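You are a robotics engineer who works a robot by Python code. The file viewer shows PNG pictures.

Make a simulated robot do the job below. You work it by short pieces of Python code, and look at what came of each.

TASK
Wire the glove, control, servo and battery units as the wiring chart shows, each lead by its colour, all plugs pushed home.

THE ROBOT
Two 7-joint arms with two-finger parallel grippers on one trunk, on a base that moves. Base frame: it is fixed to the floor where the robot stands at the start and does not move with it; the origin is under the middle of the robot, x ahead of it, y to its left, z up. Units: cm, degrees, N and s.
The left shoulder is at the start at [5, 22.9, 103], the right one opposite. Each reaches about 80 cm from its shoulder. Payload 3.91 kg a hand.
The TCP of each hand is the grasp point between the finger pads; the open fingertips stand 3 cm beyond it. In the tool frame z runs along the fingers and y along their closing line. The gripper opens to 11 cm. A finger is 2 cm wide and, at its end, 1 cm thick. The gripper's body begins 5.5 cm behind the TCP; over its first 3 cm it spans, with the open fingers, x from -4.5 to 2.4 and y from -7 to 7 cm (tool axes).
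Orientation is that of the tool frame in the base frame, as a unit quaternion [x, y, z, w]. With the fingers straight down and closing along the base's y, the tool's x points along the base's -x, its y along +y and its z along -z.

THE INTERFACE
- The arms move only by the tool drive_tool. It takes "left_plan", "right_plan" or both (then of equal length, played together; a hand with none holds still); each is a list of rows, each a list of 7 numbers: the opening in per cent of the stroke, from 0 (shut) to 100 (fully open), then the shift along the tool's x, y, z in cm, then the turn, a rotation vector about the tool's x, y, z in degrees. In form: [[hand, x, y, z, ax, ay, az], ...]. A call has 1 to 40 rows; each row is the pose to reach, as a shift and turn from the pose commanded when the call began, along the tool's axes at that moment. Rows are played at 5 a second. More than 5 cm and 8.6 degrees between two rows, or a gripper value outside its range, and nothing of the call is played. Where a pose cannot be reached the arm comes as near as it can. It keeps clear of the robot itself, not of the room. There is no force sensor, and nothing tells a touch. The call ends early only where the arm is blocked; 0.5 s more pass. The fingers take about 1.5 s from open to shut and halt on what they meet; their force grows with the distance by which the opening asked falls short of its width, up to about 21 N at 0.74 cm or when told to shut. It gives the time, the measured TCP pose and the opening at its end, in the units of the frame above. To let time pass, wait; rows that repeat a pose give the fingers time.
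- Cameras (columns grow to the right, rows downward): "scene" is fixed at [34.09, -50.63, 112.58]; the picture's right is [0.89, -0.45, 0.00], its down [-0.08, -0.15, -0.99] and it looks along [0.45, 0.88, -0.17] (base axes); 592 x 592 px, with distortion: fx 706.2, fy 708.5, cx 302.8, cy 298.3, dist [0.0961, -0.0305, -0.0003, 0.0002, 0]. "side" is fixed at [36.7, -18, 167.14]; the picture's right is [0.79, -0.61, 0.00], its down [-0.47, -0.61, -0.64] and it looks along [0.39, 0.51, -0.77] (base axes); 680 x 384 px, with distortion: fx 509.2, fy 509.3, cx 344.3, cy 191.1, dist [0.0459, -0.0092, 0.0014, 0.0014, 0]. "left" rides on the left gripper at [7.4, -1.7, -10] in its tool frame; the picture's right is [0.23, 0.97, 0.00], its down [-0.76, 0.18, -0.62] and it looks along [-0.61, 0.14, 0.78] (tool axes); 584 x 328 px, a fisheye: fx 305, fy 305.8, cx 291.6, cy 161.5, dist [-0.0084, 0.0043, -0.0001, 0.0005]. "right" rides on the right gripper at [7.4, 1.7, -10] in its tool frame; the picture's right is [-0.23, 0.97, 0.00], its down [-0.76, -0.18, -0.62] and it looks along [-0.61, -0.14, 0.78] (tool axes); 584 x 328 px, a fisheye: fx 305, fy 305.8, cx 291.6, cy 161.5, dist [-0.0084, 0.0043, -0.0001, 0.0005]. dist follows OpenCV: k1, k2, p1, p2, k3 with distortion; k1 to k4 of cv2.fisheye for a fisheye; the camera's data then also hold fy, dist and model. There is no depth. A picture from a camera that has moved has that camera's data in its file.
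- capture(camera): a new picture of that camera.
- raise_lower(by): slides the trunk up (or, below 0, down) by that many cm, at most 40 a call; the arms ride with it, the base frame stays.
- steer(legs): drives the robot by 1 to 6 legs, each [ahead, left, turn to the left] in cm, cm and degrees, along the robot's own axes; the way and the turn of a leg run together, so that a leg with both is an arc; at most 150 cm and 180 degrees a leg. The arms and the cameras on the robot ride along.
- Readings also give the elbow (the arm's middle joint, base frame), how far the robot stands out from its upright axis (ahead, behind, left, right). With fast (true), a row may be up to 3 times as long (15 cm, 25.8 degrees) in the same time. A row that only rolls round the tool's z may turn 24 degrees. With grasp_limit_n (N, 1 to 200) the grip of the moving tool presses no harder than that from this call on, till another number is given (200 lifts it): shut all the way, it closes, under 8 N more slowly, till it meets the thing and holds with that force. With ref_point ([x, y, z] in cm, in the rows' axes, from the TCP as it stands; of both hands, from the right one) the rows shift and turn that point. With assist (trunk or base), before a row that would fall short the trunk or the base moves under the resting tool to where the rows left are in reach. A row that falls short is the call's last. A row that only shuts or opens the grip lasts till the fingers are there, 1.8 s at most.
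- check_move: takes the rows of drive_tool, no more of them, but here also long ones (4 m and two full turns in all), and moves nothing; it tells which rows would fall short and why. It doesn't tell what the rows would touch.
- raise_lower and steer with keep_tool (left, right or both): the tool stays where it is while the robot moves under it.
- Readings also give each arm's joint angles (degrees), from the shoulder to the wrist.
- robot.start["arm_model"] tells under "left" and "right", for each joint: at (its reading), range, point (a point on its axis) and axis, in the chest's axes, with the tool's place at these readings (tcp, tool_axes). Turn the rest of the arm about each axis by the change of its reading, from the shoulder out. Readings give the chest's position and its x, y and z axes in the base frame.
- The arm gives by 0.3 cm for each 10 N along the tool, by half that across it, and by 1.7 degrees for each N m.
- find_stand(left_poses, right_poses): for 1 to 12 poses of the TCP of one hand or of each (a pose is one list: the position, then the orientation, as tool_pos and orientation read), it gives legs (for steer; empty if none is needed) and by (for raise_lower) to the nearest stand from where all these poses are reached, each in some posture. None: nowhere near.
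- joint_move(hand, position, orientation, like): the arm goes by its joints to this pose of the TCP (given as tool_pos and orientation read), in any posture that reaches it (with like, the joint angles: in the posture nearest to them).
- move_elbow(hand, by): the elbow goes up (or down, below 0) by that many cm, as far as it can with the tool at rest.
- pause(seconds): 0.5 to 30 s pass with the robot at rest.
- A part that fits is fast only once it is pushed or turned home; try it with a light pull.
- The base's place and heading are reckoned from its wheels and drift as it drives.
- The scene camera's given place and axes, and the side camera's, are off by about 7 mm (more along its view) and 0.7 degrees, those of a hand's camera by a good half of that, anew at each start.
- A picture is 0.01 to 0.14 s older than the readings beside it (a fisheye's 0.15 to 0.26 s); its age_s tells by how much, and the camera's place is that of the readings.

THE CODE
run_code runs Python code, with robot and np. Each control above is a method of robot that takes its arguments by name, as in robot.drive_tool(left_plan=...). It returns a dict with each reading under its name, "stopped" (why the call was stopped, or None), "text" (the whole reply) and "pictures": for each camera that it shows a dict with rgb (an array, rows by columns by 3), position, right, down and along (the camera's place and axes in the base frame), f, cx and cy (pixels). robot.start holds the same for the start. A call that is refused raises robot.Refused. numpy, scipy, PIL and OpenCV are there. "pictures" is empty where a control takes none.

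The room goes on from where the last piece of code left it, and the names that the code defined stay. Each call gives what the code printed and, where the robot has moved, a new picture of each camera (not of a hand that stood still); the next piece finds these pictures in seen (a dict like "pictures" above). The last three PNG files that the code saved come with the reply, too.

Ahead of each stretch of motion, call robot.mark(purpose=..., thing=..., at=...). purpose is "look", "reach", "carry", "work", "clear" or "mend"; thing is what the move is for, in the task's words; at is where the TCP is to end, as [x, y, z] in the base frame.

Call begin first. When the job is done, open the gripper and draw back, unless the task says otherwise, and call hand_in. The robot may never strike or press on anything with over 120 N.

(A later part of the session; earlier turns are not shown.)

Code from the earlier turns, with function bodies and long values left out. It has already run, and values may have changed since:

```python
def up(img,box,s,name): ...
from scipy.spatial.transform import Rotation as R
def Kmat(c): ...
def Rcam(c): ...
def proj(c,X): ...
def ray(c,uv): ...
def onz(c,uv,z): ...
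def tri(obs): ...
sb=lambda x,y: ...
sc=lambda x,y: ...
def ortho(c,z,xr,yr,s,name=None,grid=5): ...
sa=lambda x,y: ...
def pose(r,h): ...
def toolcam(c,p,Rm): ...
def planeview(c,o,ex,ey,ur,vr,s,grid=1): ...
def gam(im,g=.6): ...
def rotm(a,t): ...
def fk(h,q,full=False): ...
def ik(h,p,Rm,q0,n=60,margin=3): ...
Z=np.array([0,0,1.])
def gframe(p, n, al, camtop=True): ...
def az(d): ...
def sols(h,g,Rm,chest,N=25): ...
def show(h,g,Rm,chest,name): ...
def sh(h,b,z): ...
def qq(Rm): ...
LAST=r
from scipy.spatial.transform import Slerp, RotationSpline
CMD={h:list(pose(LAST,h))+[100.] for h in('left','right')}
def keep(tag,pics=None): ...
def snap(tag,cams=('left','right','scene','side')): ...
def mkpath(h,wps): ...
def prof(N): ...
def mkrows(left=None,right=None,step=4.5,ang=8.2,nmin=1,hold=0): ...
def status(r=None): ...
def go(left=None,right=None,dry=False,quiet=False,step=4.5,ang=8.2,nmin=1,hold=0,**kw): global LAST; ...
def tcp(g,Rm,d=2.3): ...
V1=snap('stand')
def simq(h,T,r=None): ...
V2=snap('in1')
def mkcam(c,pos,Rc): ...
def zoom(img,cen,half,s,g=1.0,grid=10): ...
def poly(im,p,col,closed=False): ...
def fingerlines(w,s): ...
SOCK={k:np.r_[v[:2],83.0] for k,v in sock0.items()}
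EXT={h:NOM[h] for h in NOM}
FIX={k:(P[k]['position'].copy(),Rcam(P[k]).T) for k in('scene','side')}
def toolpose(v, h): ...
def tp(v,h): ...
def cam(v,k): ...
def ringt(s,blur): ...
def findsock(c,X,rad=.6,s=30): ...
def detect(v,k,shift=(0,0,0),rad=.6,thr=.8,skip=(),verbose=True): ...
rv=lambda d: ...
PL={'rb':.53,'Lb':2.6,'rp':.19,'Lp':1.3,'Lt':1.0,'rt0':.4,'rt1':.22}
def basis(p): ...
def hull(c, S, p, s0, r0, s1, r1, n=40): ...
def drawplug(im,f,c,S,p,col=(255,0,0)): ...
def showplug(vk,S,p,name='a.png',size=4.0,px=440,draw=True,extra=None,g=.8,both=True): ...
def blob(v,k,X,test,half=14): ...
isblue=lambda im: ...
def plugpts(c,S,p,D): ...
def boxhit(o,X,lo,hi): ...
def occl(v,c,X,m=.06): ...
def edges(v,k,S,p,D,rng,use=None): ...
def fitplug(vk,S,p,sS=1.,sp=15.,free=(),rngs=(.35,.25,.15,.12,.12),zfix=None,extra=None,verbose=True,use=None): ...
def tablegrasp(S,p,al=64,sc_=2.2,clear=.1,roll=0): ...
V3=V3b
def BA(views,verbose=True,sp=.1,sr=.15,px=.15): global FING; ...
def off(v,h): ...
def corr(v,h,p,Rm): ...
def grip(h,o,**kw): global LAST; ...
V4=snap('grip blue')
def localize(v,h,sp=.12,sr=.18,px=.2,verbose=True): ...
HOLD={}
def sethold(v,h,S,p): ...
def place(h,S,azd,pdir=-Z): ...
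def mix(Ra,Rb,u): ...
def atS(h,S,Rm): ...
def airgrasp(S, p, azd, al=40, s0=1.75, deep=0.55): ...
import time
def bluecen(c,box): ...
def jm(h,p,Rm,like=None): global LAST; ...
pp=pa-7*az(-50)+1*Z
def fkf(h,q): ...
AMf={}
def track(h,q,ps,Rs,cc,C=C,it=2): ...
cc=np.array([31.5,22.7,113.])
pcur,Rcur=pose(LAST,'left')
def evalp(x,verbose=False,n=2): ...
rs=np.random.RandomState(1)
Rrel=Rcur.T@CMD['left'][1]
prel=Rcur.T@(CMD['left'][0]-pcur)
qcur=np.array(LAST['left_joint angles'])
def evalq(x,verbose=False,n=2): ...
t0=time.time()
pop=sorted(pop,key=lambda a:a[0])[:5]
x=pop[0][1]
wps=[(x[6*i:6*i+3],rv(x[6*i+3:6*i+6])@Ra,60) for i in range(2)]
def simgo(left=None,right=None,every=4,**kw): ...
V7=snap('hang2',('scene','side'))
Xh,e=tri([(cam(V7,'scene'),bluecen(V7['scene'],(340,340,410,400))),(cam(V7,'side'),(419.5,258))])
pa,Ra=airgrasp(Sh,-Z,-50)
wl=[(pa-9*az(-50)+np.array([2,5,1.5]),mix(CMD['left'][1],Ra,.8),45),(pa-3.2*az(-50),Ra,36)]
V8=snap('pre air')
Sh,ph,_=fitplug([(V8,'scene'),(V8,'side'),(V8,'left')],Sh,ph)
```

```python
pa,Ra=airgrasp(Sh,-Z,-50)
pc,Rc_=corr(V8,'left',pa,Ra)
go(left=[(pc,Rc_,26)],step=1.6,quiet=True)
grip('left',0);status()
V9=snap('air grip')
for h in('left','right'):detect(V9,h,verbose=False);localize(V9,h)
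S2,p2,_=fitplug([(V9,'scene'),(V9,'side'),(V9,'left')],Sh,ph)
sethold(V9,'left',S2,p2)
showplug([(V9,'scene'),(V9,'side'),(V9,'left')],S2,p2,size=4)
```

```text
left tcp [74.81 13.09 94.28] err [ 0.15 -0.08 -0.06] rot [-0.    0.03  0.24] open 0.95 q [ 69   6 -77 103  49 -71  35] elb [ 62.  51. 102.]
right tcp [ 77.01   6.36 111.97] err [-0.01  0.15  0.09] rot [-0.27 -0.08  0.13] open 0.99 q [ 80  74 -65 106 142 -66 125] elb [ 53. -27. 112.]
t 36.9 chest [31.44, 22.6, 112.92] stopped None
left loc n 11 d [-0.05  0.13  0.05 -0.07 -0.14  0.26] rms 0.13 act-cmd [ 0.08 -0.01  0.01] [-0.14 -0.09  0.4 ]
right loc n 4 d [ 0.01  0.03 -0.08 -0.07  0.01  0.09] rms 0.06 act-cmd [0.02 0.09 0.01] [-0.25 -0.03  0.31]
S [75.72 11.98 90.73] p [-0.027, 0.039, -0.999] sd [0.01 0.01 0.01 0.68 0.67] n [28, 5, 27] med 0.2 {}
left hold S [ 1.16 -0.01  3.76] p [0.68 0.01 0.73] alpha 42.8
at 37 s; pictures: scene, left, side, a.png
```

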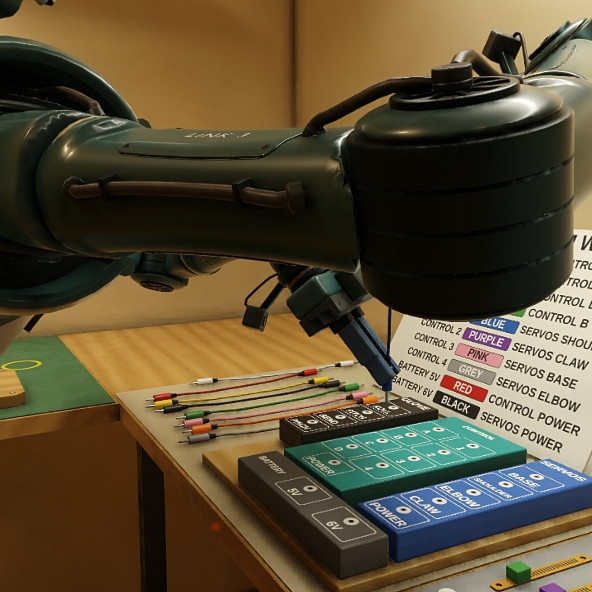

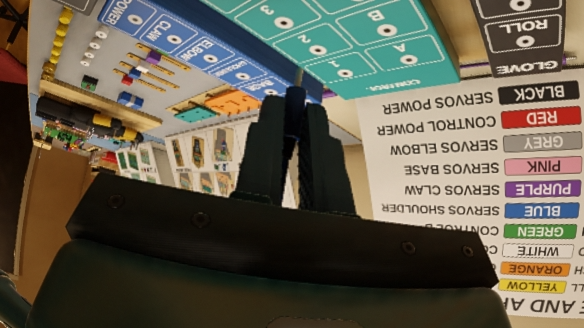

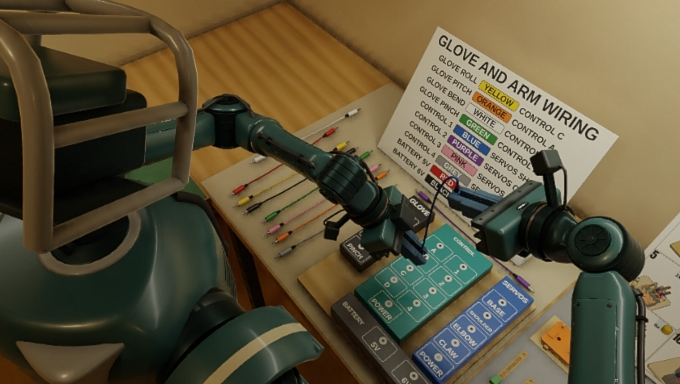

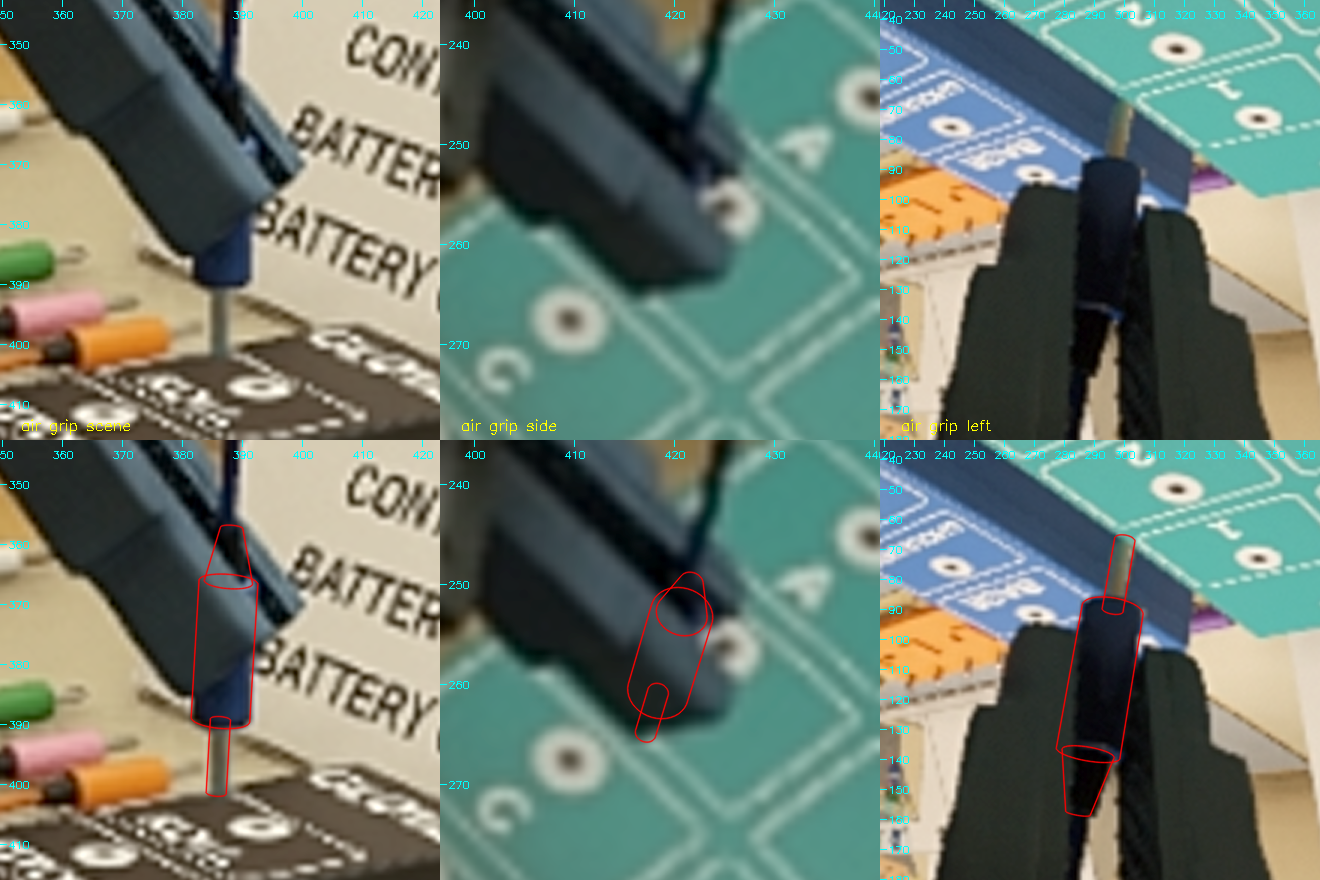

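```python
def hover(h,s,azd,gap,v=None):
    p,Rm=place(h,SOCK[s]+(PL['Lp']+gap)*Z,azd)
    return corr(v,h,p,Rm) if v else (p,Rm)
HOLD['left']=(HOLD['left'][0],np.array([np.sin(np.radians(41.5)),0,np.cos(np.radians(41.5))]))
pl,Rl=hover('left','1',-50,.6,V9);pr,Rr=hover('right','SHOULDER',90,.6,V9)
wl=[(pl+np.array([-1.5,.5,2.5]),Rl,0),(pl,Rl,0)];wr=[(pr+np.array([-.5,.5,5]),Rr,0),(pr,Rr,0)]
simgo(left=wl,right=wr,every=0,step=3)
robot.mark(purpose='carry',thing='blue lead',at=list(pl))
go(left=wl,right=wr,step=3,hold=1)
V10=snap('hover blue')
for h in('left','right'):detect(V10,h);localize(V10,h)
def world(v,h):
    t,Rm=tp(v,h);return t+Rm@HOLD[h][0],Rm@HOLD[h][1]
def holdfit(v,h,cams,**kw):
    S,p=world(v,h);t,Rm=tp(v,h)
    ex=lambda S,q:np.array([(Rm[:,1]@(S-t))/.05,(Rm[:,1]@q)/.012])
    kw.setdefault('sS',.25);kw.setdefault('sp',3);kw.setdefault('rngs',(.25,.15,.12,.1))
    S,p,_=fitplug([(v,k) for k in cams],S,p,extra=ex,**kw);sethold(v,h,S,p);return S,p
def sockdraw(s):
    def f_(im,f,c):
        t=np.linspace(0,2*np.pi,30)
        for r_ in(.22,.72):poly(im,f(proj(c,SOCK[s]+r_*np.c_[np.cos(t),np.sin(t),0*t])),(0,255,0),True)
    return f_
for h,s,nm in(('left','1','a.png'),('right','SHOULDER','b.png')):
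    S,p=holdfit(V10,h,('left','right','scene'));print('tip-sock',S+PL['Lp']*p-SOCK[s])
    showplug([(V10,k) for k in('left','right','scene')],S,p,nm,size=3.6,extra=sockdraw(s))
```

```text
left 11 rows; margins [100.  20.  69.  41. 112.  44. 137.] maxerr 0.00 elbow zmin 101 end [ 67.  -3. -78.  75.  52. -57.  19.] [ 62.  46. 101.]
right 11 rows; margins [90. 69. 73. 38. 14. 47. 47.] maxerr 0.01 elbow zmin 107 end [ 56.  71. -74.  80. 150. -68.  80.] [ 53. -27. 107.]
every row is in reach
left tcp [83.87  9.99 89.46] err [ 0.03  0.02 -0.07] rot [ 0.03  0.13 -0.24] open 0.95 q [ 67  -3 -78  75  52 -56  19] elb [ 62.  47. 101.]
right tcp [81.29 -3.34 88.63] err [ 0.12  0.18 -0.2 ] rot [-0.16 -0.22 -0.  ] open 0.99 q [ 55  71 -73  80 150 -68  80] elb [ 54. -26. 107.]
t 39.5 chest [31.54, 22.73, 113.13] stopped None
hover blue left A(0.85 -0.01,-0.05) 1(0.85 -0.04,-0.01) 2(0.83 -0.00,0.01) BASE(0.87 -0.09,0.09) SHOULDER(0.82 -0.04,0.10) ELBOW(0.83 -0.01,0.09) CLAW(0.82 0.03,0.09)
left loc n 7 d [-0.05  0.08  0.06 -0.04 -0.05  0.19] rms 0.08 act-cmd [ 0.    0.13 -0.05] [ 0.01  0.09 -0.07]
hover blue right D(0.88 0.15,-0.29) 1(0.80 0.04,-0.24) 2(0.87 0.05,-0.24) 3(0.86 0.08,-0.24) 4(0.86 0.13,-0.23) CP(0.88 0.18,-0.26) BASE(0.86 0.00,-0.18) CLAW(0.81 0.08,-0.14) SP(0.83 0.12,-0.13) 5V(0.83 0.23,-0.20) 6V(0.81 0.18,-0.13)
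right loc n 11 d [0.01 0.11 0.09 0.08 0.13 0.2 ] rms 0.07 act-cmd [ 0.16  0.21 -0.18] [-0.09 -0.01  0.31]
S [84.85  8.86 85.89] p [-0.028, 0.033, -0.999] sd [0.01 0.01 0.01 0.66 0.67] n [27, 17, 7] med 0.34 {}
left hold S [ 1.17 -0.01  3.75] p [0.69 0.   0.72] alpha 43.8
tip-sock [-0.14  0.19  0.53]
S [81.32 -0.57 85.78] p [-0.0, -0.014, -1.0] sd [0.01 0.02 0.01 0.45 0.32] n [41, 14, 19] med 0.18 {}
right hold S [-1.34 -0.    3.73] p [-0.9  -0.    0.44] alpha 64.2
tip-sock [0.16 0.05 0.43]
at 40 s; pictures: scene, right, left, side, a.png, b.png
```

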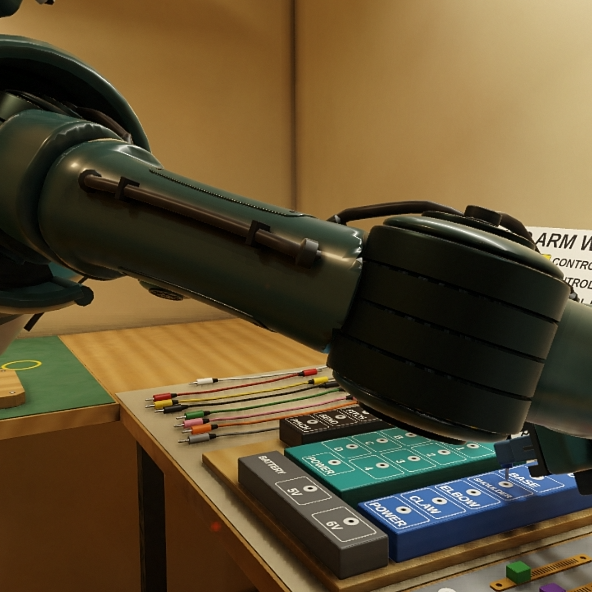

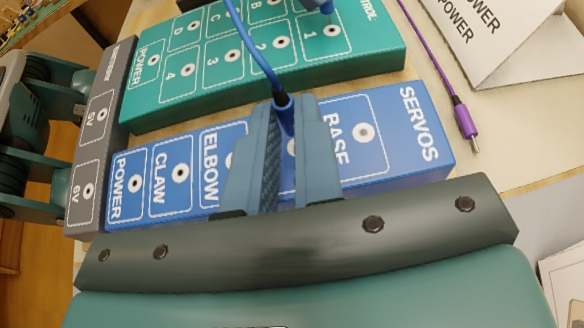

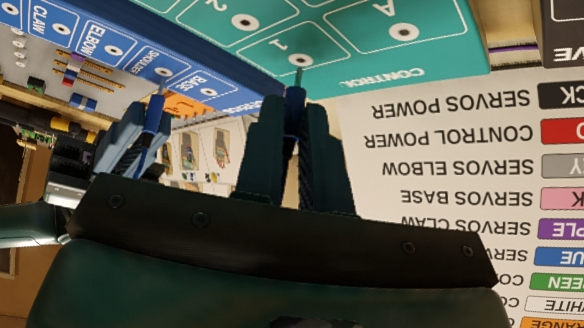

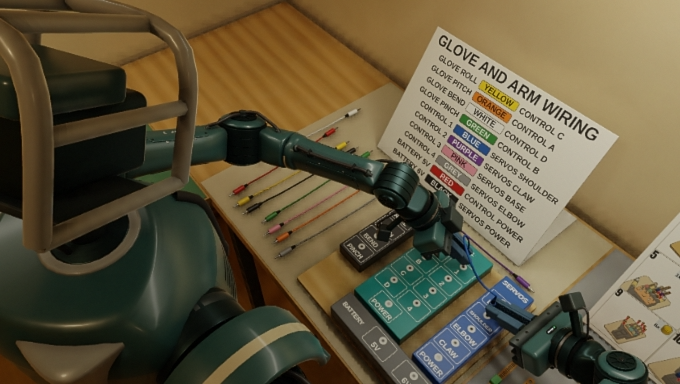

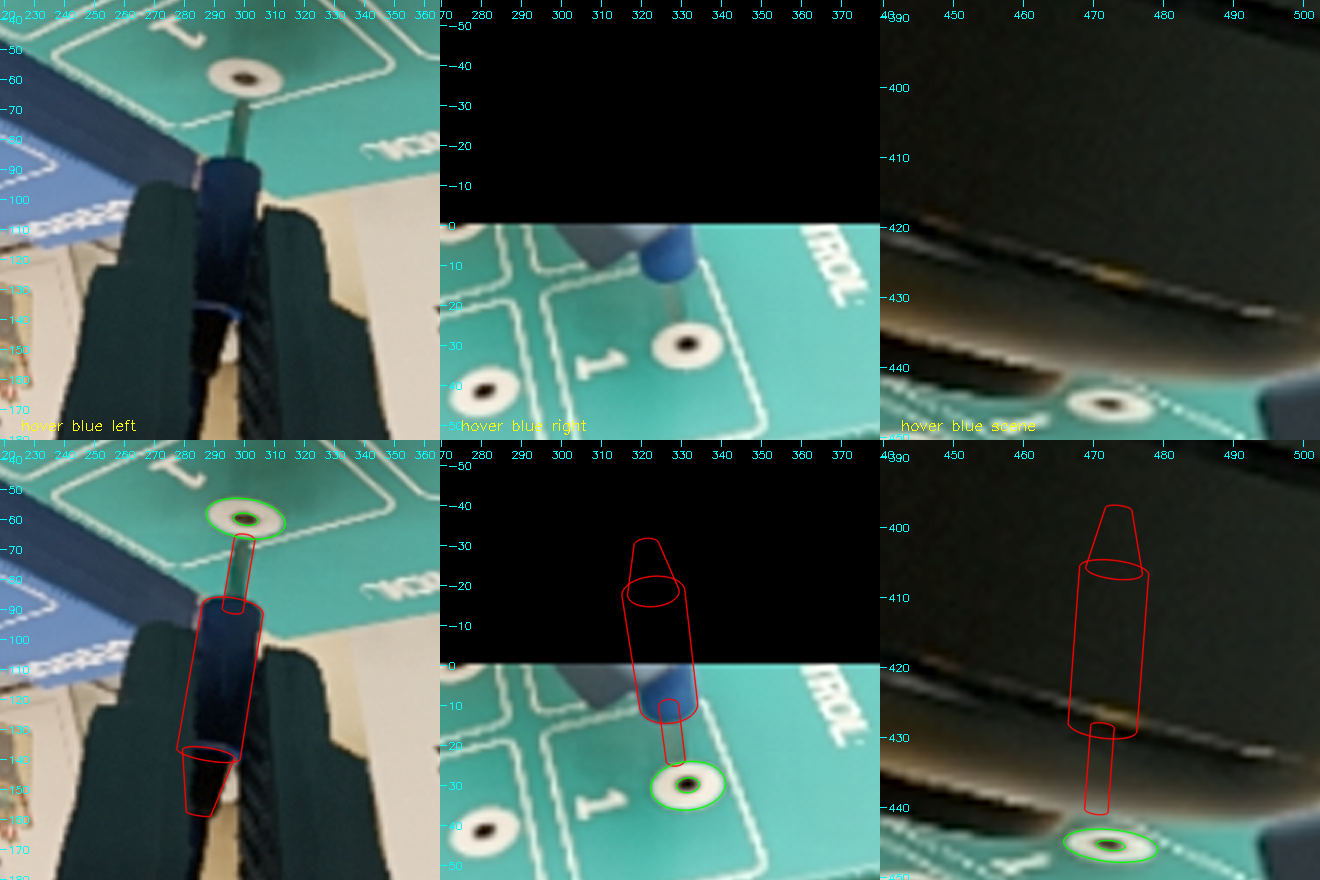

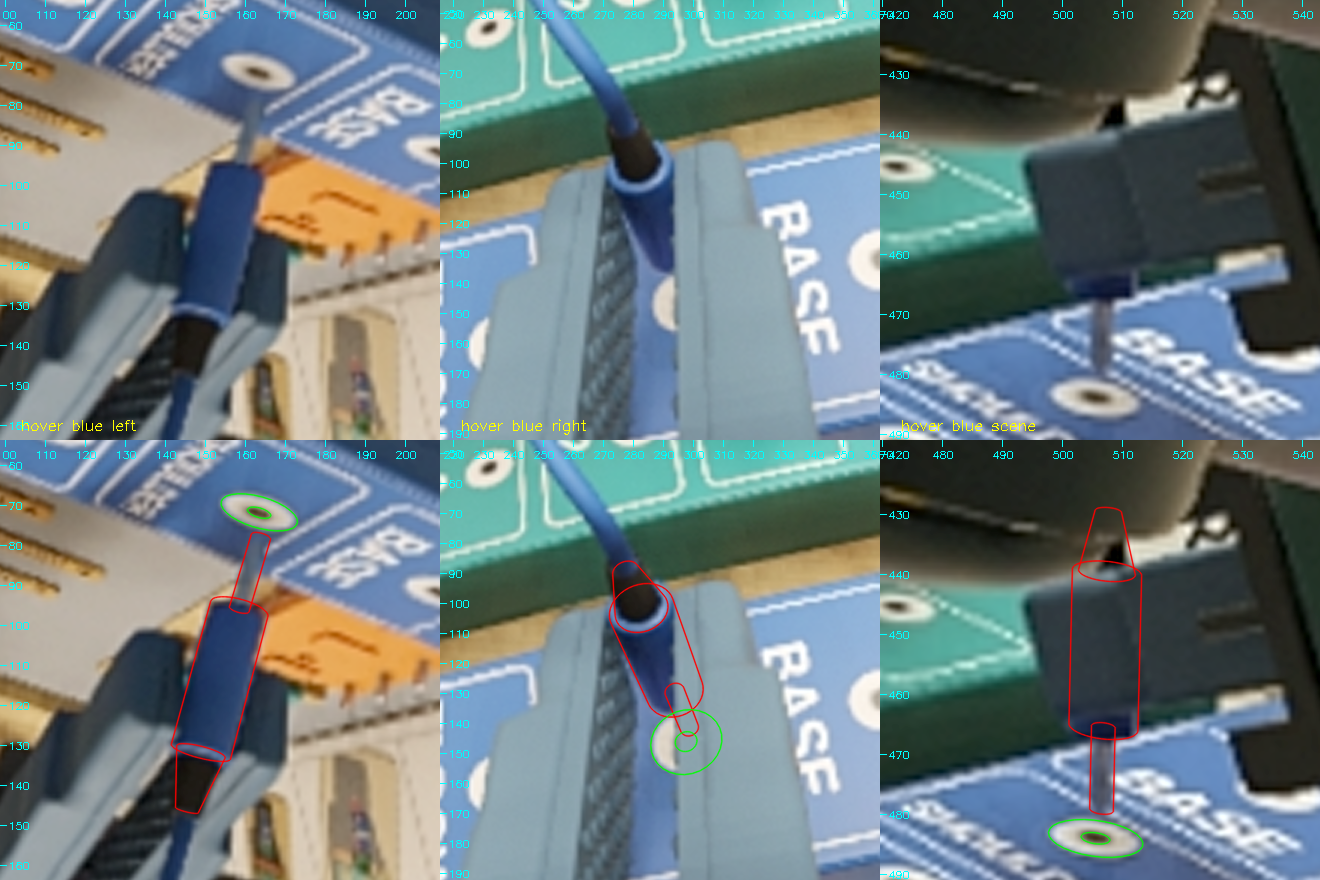

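```python
_cam0=cam
def cam(v,k):
    if 'cam_'+k in v: return v['cam_'+k]
    if k in FIX: return mkcam(v[k],*FIX[k])
    p,Rm=tp(v,k); return mkcam(v[k],p+Rm@EXT[k][0],Rm@EXT[k][1])
def carry(v,vnew,h):
    # view v, moved rigidly so that hand h stands where it does in vnew
    p0,R0=tp(v,h);p1,R1=tp(vnew,h);M=R1@R0.T;w={'tag':v['tag']+'*','r':v['r']}
    for g in('left','right'):
        p,Rm=tp(v,g);w['tp_'+g]=(p1+M@(p-p0),M@Rm)
    for k in('left','right','scene','side'):
        if k in v:
            c=cam(v,k);w[k]=v[k];w['cam_'+k]=mkcam(v[k],p1+M@(c['position']-p0),M@Rcam(c).T)
    return w
def holdfit(v,h,cams,old=(),**kw):
    S,p=world(v,h);t,Rm=tp(v,h)
    ex=lambda S,q:np.array([(Rm[:,1]@(S-t))/.05,(Rm[:,1]@q)/.012])
    kw.setdefault('sS',.25);kw.setdefault('sp',3);kw.setdefault('rngs',(.25,.15,.12,.1))
    S,p,D=fitplug([(v,k) for k in cams]+[(carry(w,v,h),k) for w,k in old],S,p,extra=ex,**kw);sethold(v,h,S,p);return S,p
BA([V1,V2,V3,V4,V8,V9,V10])
S,p=holdfit(V10,'right',('left','right','scene'),free=('rb','Lb','Lp','rp'));print('tip-sock',S+PL['Lp']*p-SOCK['SHOULDER'])
S,p=holdfit(V10,'left',('left','right'),[(V9,'scene')],free=('rb','Lb','Lp','rp'));print('tip-sock',S+PL['Lp']*p-SOCK['1'])
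_=fitplug([(V8,'scene'),(V8,'side'),(V8,'left')],Sh,ph,free=('rb','Lb','Lp','rp'))
showplug([(V10,'left'),(V10,'right'),(carry(V9,V10,'left'),'scene')],S,p,'a.png',size=2.6,extra=sockdraw('1'))
```

```text
scene rms 0.05
side rms 0.03
stand left 8 rms 0.04 dp [-0.01 -0.02  0.02] [-0.05  0.08 -0.06]
stand right 16 rms 0.06 dp [-0.02  0.03  0.04] [-0.07  0.01  0.05]
in1 left 8 rms 0.09 dp [ 0.06 -0.   -0.02] [ 0.01  0.05 -0.15]
in1 right 14 rms 0.06 dp [ 0.06 -0.08  0.01] [ 0.02 -0.01  0.02]
pre blue b left 8 rms 0.16 dp [-0.03  0.02 -0.05] [-0.01  0.05 -0.06]
pre blue b right 3 rms 0.05 dp [-0.02  0.04 -0.06] [ 0.2   0.07 -0.06]
grip blue left 6 rms 0.08 dp [-0.02  0.05 -0.01] [ 0.02  0.06 -0.12]
grip blue right 3 rms 0.02 dp [-0.02 -0.02  0.05] [-0.05  0.01 -0.1 ]
pre air left 14 rms 0.04 dp [-0.01 -0.07  0.03] [-0.04 -0.06  0.1 ]
pre air right 4 rms 0.04 dp [ 0.04 -0.01 -0.06] [-0.07 -0.03  0.03]
air grip left 11 rms 0.1 dp [-0.03  0.05  0.02] [-0.05 -0.08  0.13]
air grip right 4 rms 0.03 dp [ 0.04 -0.01 -0.06] [-0.08 -0.03  0.  ]
hover blue left 7 rms 0.04 dp [-0.02 -0.01  0.03] [-0.01  0.    0.08]
hover blue right 11 rms 0.05 dp [-0.02  0.02  0.06] [0.14 0.05 0.04]
left finger rms 0.47
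right finger rms 0.63
ext [ 0.24  0.1  -0.58  0.39  0.11  0.38 -0.07  0.33 -0.35  0.12  0.27  0.59] 
 sd [0.04 0.03 0.06 0.08 0.07 0.08 0.04 0.03 0.06 0.07 0.08 0.09] 
fix [ 0.58 -0.18  0.12  0.49  0.05  0.61  0.41  0.25 -0.21 -0.02  0.14  0.07] 
finger [0.96 3.   0.07] z 83.954 sd 0.048 [0.04 0.04] pitch 3.994
{'ROLL': [84.64, 23.92], 'PITCH': [80.64, 23.85], 'BEND': [76.64, 23.77], 'PINCH': [72.65, 23.69], 'A': [84.83, 14.63], 'B': [80.84, 14.55], 'C': [76.85, 14.47], 'D': [72.85, 14.39], '1': [84.96, 8.63], '2': [80.96, 8.55], '3': [76.97, 8.47], '4': [72.98, 8.39], 'CP': [68.94, 11.31], 'BASE': [85.14, -0.66], 'SHOULDER': [81.15, -0.74], 'ELBOW': [77.16, -0.82], 'CLAW': [73.17, -0.9], 'SP': [69.18, -0.98], '5V': [63.71, 6.71], '6V': [63.88, -0.78]}
S [81.31 -0.69 85.8 ] p [-0.002, -0.019, -1.0] sd [0.01 0.02 0.02 0.43 0.31] n [41, 14, 19] med 0.13 {'rb': np.float64(0.52), 'Lb': np.float64(2.522), 'Lp': np.float64(1.573), 'rp': np.float64(0.154)}
right hold S [-1.31 -0.    3.69] p [-0.9  -0.    0.43] alpha 64.5
tip-sock [0.15 0.03 0.47]
S [84.86  8.77 85.85] p [-0.007, 0.011, -1.0] sd [0.01 0.01 0.01 0.61 0.59] n [27, 17, 28] med 0.15 {'rb': np.float64(0.506), 'Lb': np.float64(2.641), 'Lp': np.float64(1.383), 'rp': np.float64(0.159)}
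left hold S [ 1.19 -0.01  3.75] p [0.67 0.   0.74] alpha 42.0
tip-sock [-0.11  0.16  0.51]
S [75.71 11.94 90.71] p [-0.021, 0.003, -1.0] sd [0.01 0.01 0.01 0.4  0.4 ] n [51, 50, 52] med 0.13 {'rb': np.float64(0.51), 'Lb': np.float64(2.659), 'Lp': np.float64(1.376), 'rp': np.float64(0.153)}
at 40 s; pictures: a.png
```

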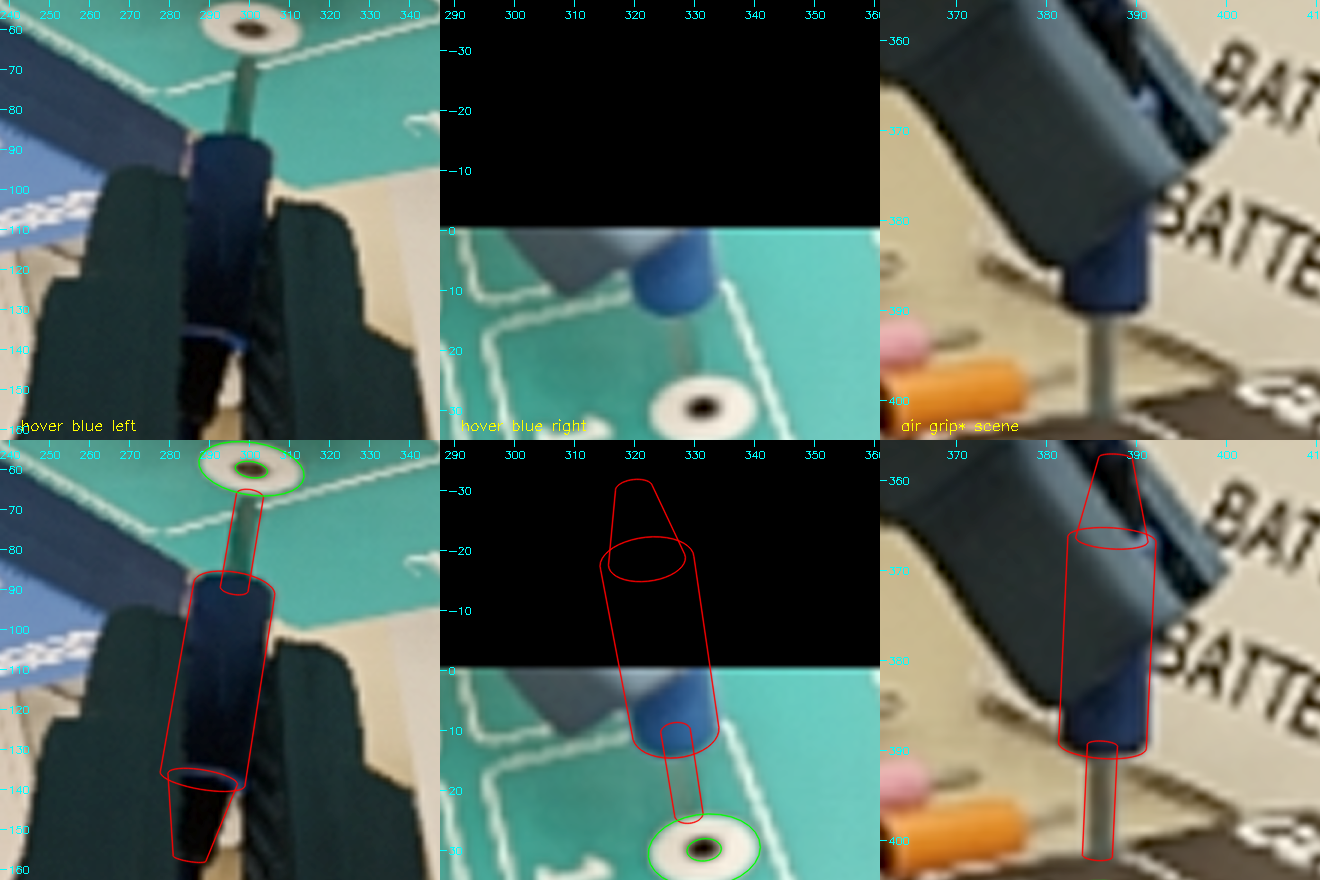

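```python
PL.update(rb=.51,Lb=2.62,Lp=1.4,rp=.155)
def tipaim(v,h,s,depth,level=True):
    # commanded pose that puts the pin's tip 'depth' below the socket's mouth, plug upright
    t,Rm=tp(v,h);S,p=world(v,h);ax=np.cross(p,-Z);dR=R.from_rotvec(ax if level else 0*ax).as_matrix();R1=dR@Rm
    t1=SOCK[s]-depth*Z-R1@(HOLD[h][0]+PL['Lp']*HOLD[h][1])
    return corr(v,h,t1,R1)
def look(tag,hs,cams=('left','right'),old={},show=True,size=3.0,**kw):
    v=snap(tag)
    for h in('left','right'):detect(v,h,verbose=False,skip=list(USED)+list(hs.values()));localize(v,h)
    for (h,s),nm in zip(hs.items(),('a.png','b.png')):
        cs=cams[h] if isinstance(cams,dict) else cams
        S,p=holdfit(v,h,cs,old.get(h,()),**kw);print('   ',h,s,'tip-sock',S+PL['Lp']*p-SOCK[s],'shoulder gap %.2f'%(S[2]-SOCK[s][2]))
        if show: showplug([(v,k) for k in(h,'right' if h=='left' else 'left','scene')],S+.6*p,p,nm,size=size,draw=False,extra=lambda im,f,c:(sockdraw(s)(im,f,c),drawplug(im,f,c,S,p)))
    return v
USED=[]
holdfit(V10,'right',('left','right','scene'));holdfit(V10,'left',('left','right'),[(V9,'scene')])
W={h:[tipaim(V10,h,s,-.3)+(0,),tipaim(V10,h,s,-.2)+(0,),tipaim(V10,h,s,.2)+(0,)] for h,s in(('left','1'),('right','SHOULDER'))}
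robot.mark(purpose='work',thing='blue lead',at=list(tipaim(V10,'left','1',1.4)[0]))
go(**W,step=.25,nmin=5)
V11=look('enter',{'left':'1','right':'SHOULDER'},{'left':('left','right'),'right':('left','right','scene')},{'left':[(V9,'scene')]})
```

```text
S [81.29 -0.66 85.87] p [0.001, -0.034, -0.999] sd [0.01 0.02 0.01 0.44 0.33] n [39, 15, 18] med 0.21 {}
right hold S [-1.24 -0.02  3.68] p [-0.91 -0.    0.42] alpha 65.4
S [84.86  8.77 85.86] p [-0.008, 0.014, -1.0] sd [0.01 0.01 0.01 0.48 0.5 ] n [27, 17, 28] med 0.17 {}
left hold S [ 1.18 -0.01  3.74] p [0.67 0.   0.74] alpha 42.1
left tcp [83.87  9.91 88.87] err [-0.03  0.03  0.07] rot [-0.    0.06 -0.16] open 0.95 q [ 66  -3 -78  75  51 -55  19] elb [ 62.  46. 101.]
right tcp [81.19 -3.64 88.02] err [0.16 0.06 0.  ] rot [-0.02 -0.13  0.08] open 0.99 q [ 53  70 -73  78 152 -68  78] elb [ 53. -26. 106.]
t 41.2 chest [31.54, 22.73, 113.13] stopped None
left loc n 5 d [ 0.01 -0.07 -0.04 -0.    0.04  0.07] rms 0.06 act-cmd [-0.02 -0.06  0.04] [ 0.04  0.08 -0.07]
right loc n 10 d [-0.01 -0.   -0.05  0.07 -0.02 -0.08] rms 0.06 act-cmd [ 0.12 -0.03 -0.06] [ 0.12 -0.15  0.03]
S [84.91  8.55 85.27] p [-0.009, 0.008, -1.0] sd [0.01 0.01 0.01 0.5  0.49] n [27, 20, 28] med 0.2 {}
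left hold S [ 1.19 -0.01  3.74] p [0.68 0.   0.73] alpha 42.8
    left 1 tip-sock [-0.06 -0.07 -0.08] shoulder gap 1.32
S [81.14 -0.84 85.27] p [0.0, 0.009, -1.0] sd [0.01 0.02 0.01 0.44 0.33] n [41, 15, 19] med 0.22 {}
right hold S [-1.25 -0.03  3.74] p [-0.91 -0.    0.42] alpha 65.0
    right SHOULDER tip-sock [-0.01 -0.08 -0.09] shoulder gap 1.31
at 41 s; pictures: scene, right, left, side, a.png, b.png
```

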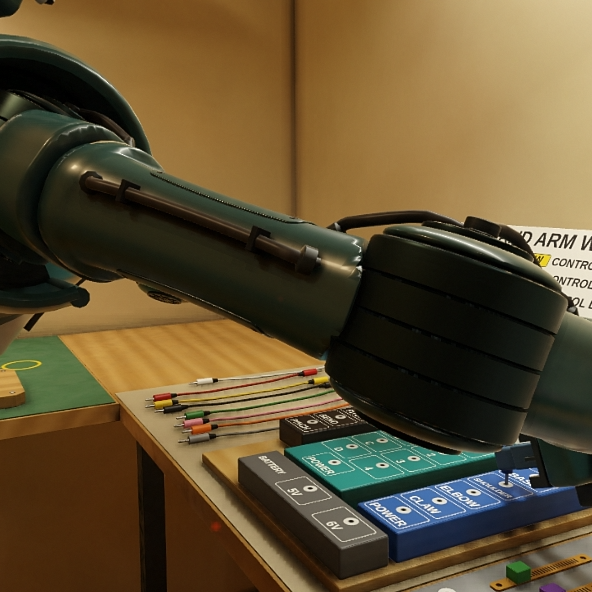

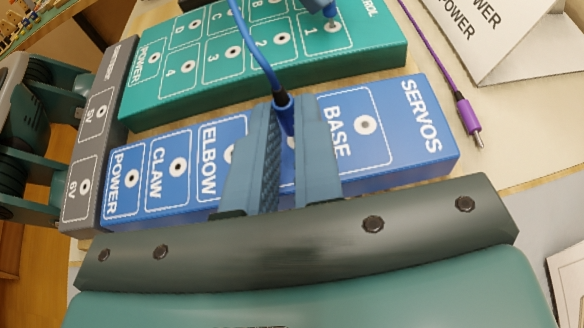

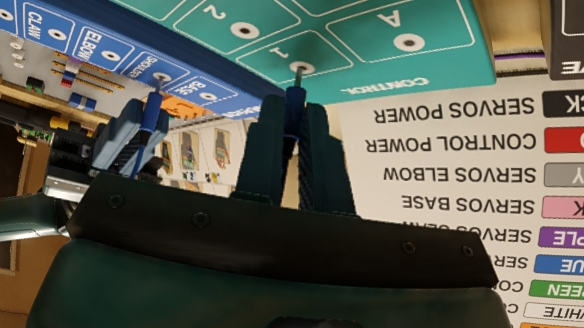

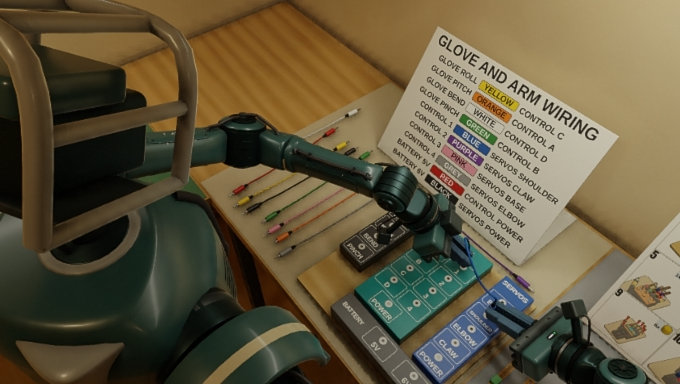

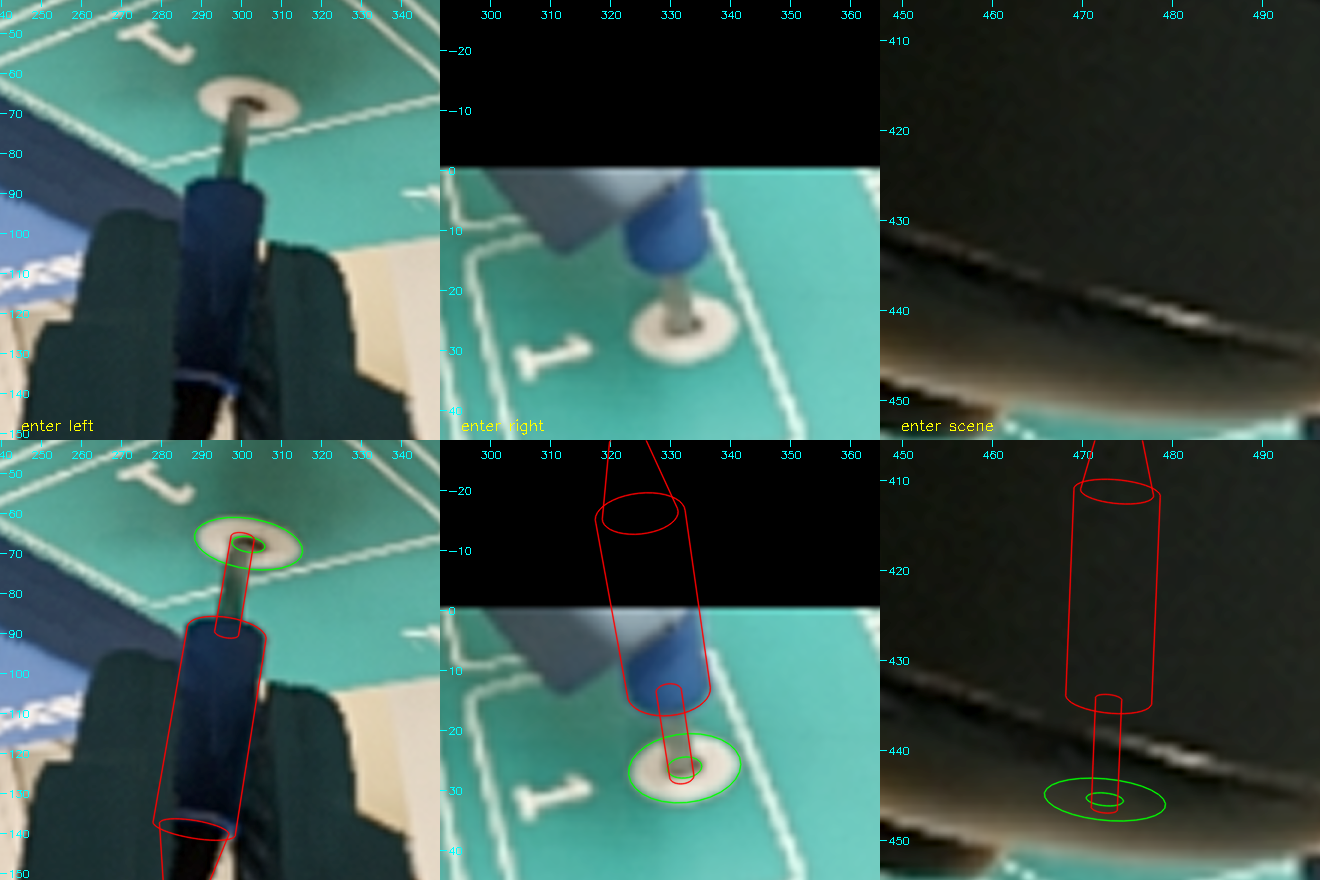

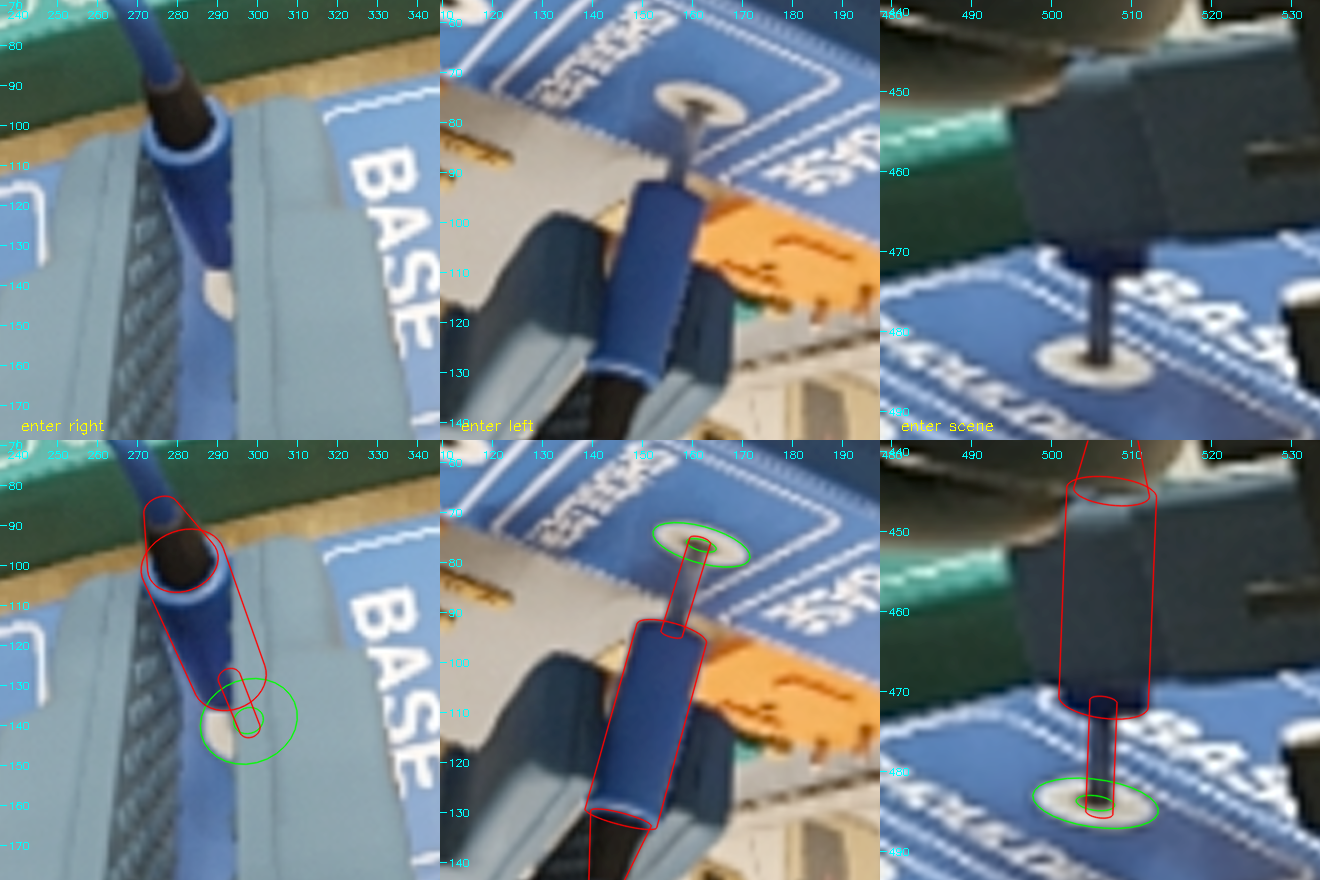

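```python
def addxy(pr,d): return (pr[0]+np.array([d[0],d[1],0]),pr[1])
hs={'left':'1','right':'SHOULDER'}
W={h:[tipaim(V11,h,s,.15,False)+(0,),tipaim(V11,h,s,.75,False)+(0,)] for h,s in hs.items()}
go(**W,step=.25,nmin=4)
V12=look('half',hs,{'left':('left','right'),'right':('left','right','scene')},{'left':[(V9,'scene')]},use=('body','front','rear','tail'))
```

```text
left tcp [83.99 10.05 88.43] err [0.03 0.1  0.29] rot [-0.19 -0.18 -0.35] open 0.95 q [ 66  -2 -79  74  51 -54  19] elb [ 62.  47. 101.]
right tcp [81.22 -3.52 87.59] err [0.18 0.1  0.23] rot [ 0.23 -0.37  0.02] open 0.99 q [ 53  70 -73  78 152 -68  77] elb [ 53. -26. 106.]
t 42.3 chest [31.44, 22.72, 112.99] stopped None
left loc n 5 d [-0.01 -0.12  0.    0.09  0.03  0.14] rms 0.05 act-cmd [-0.04 -0.03  0.35] [-0.1  -0.11 -0.16]
right loc n 10 d [ 0.   -0.08 -0.02 -0.    0.07 -0.03] rms 0.06 act-cmd [ 0.12 -0.03  0.22] [ 0.26 -0.24  0.09]
S [84.95  8.64 84.92] p [-0.006, 0.009, -1.0] sd [0.01 0.02 0.01 0.77 0.74] n [17, 12, 17] med 0.19 {}
left hold S [ 1.2  -0.01  3.73] p [0.68 0.   0.73] alpha 43.0
    left 1 tip-sock [-0.01  0.03 -0.43] shoulder gap 0.97
S [81.15 -0.78 84.88] p [-0.001, -0.007, -1.0] sd [0.02 0.03 0.01 0.64 0.42] n [34, 14, 9] med 0.21 {}
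right hold S [-1.27 -0.03  3.72] p [-0.91 -0.    0.41] alpha 66.1
    right SHOULDER tip-sock [-0.   -0.05 -0.47] shoulder gap 0.93
at 42 s; pictures: scene, right, left, side, a.png, b.png
```

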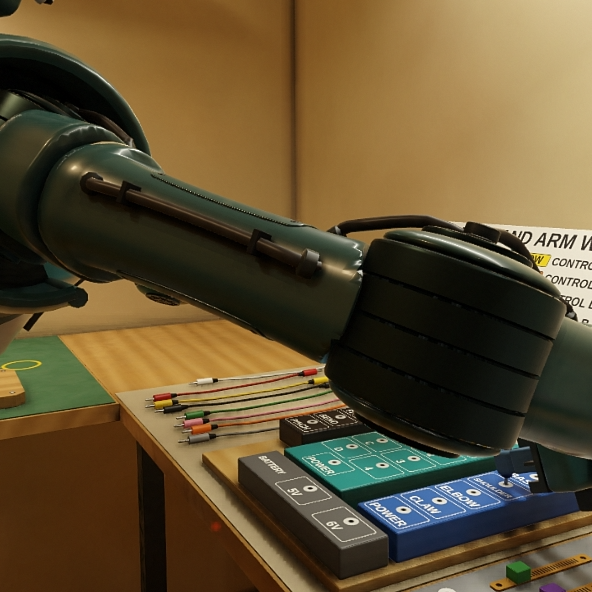

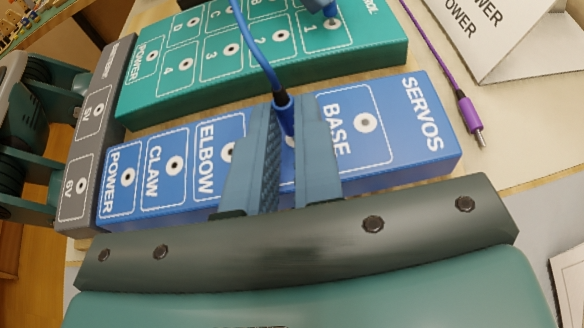

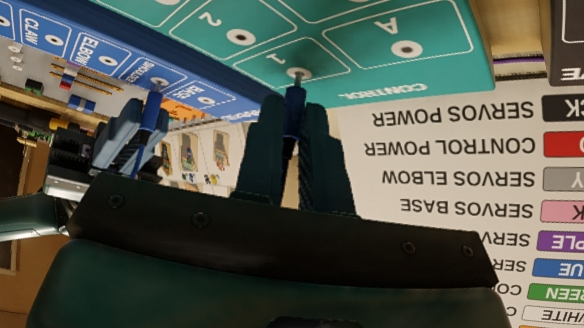

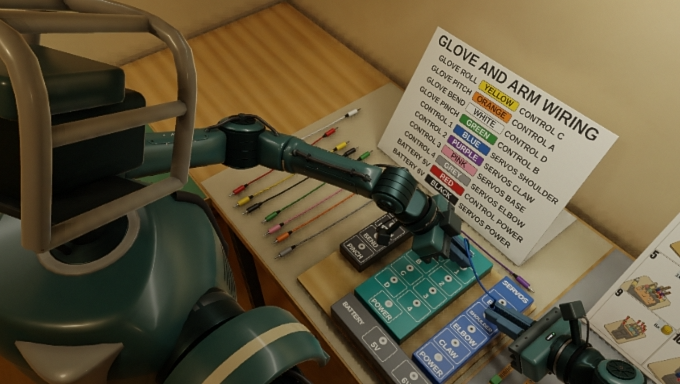

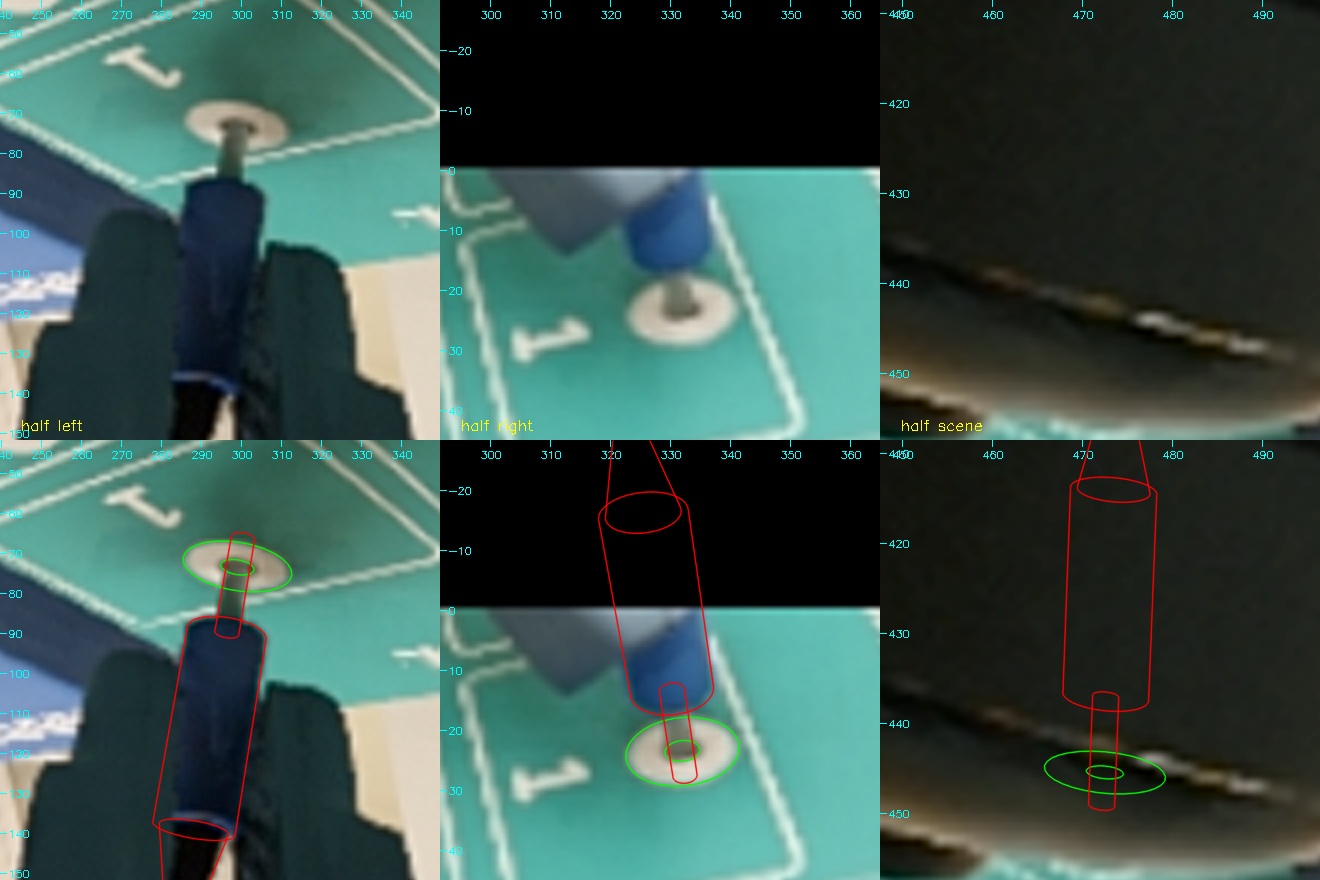

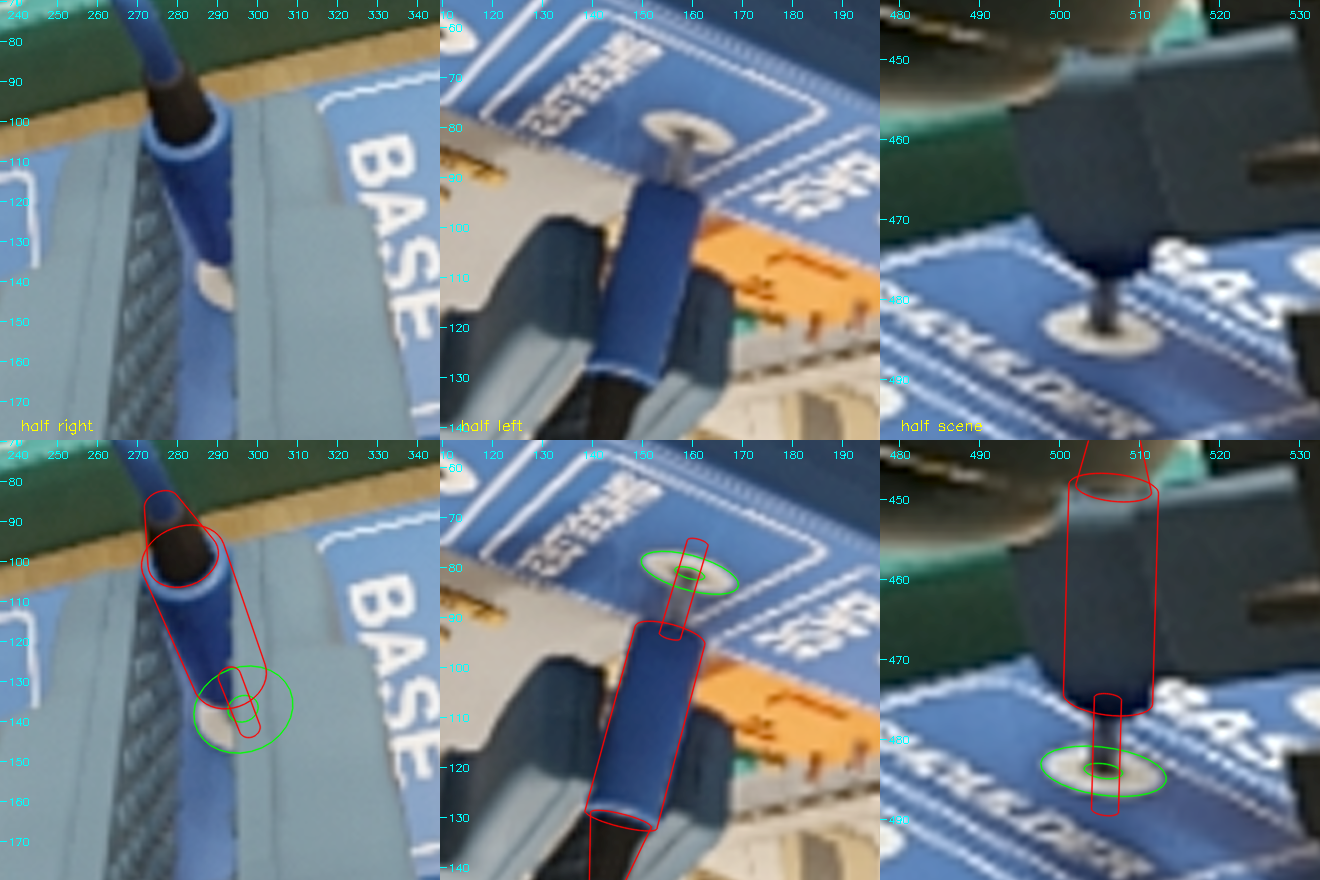

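```python
def dz(hs_,d,**kw):
    return go(**{h:[(CMD[h][0]+(d[h] if isinstance(d,dict) else d)*Z,None,None)] for h in hs_},**kw)
dz(hs,-1.2,step=.35,nmin=4,hold=1)
V13=look('home',hs,{'left':('left','right'),'right':('left','right','scene')},{'left':[(V9,'scene')]},use=('body','front','rear','tail'))
```

```text
left tcp [83.93  9.94 87.49] err [-0.03 -0.01  0.55] rot [-0.41 -0.31 -0.25] open 0.95 q [ 65  -3 -79  74  50 -53  18] elb [ 62.  47. 100.]
right tcp [81.19 -3.42 86.65] err [0.15 0.2  0.49] rot [ 0.52 -0.4   0.2 ] open 0.99 q [ 52  69 -72  76 153 -69  75] elb [ 54. -26. 106.]
t 43.4 chest [31.3, 22.68, 113.0] stopped None
left loc n 5 d [ 0.07 -0.05  0.12 -0.11 -0.01  0.  ] rms 0.04 act-cmd [-0.02 -0.05  0.7 ] [-0.5  -0.33 -0.28]
right loc n 11 d [ 0.02 -0.08 -0.07  0.01  0.03 -0.12] rms 0.08 act-cmd [ 0.13 -0.01  0.49] [ 0.6  -0.4   0.09]
S [84.98  8.61 84.1 ] p [-0.01, 0.013, -1.0] sd [0.01 0.02 0.01 0.79 0.75] n [17, 12, 17] med 0.19 {}
left hold S [ 1.2  -0.01  3.72] p [0.69 0.   0.72] alpha 43.8
    left 1 tip-sock [ 0.    0.   -1.26] shoulder gap 0.14
S [81.16 -0.8  84.01] p [0.001, -0.007, -1.0] sd [0.02 0.03 0.01 0.6  0.41] n [32, 14, 11] med 0.18 {}
right hold S [-1.26 -0.04  3.65] p [-0.92 -0.    0.4 ] alpha 66.4
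    right SHOULDER tip-sock [ 0.01 -0.07 -1.35] shoulder gap 0.05
at 43 s; pictures: scene, right, left, side, a.png, b.png
```

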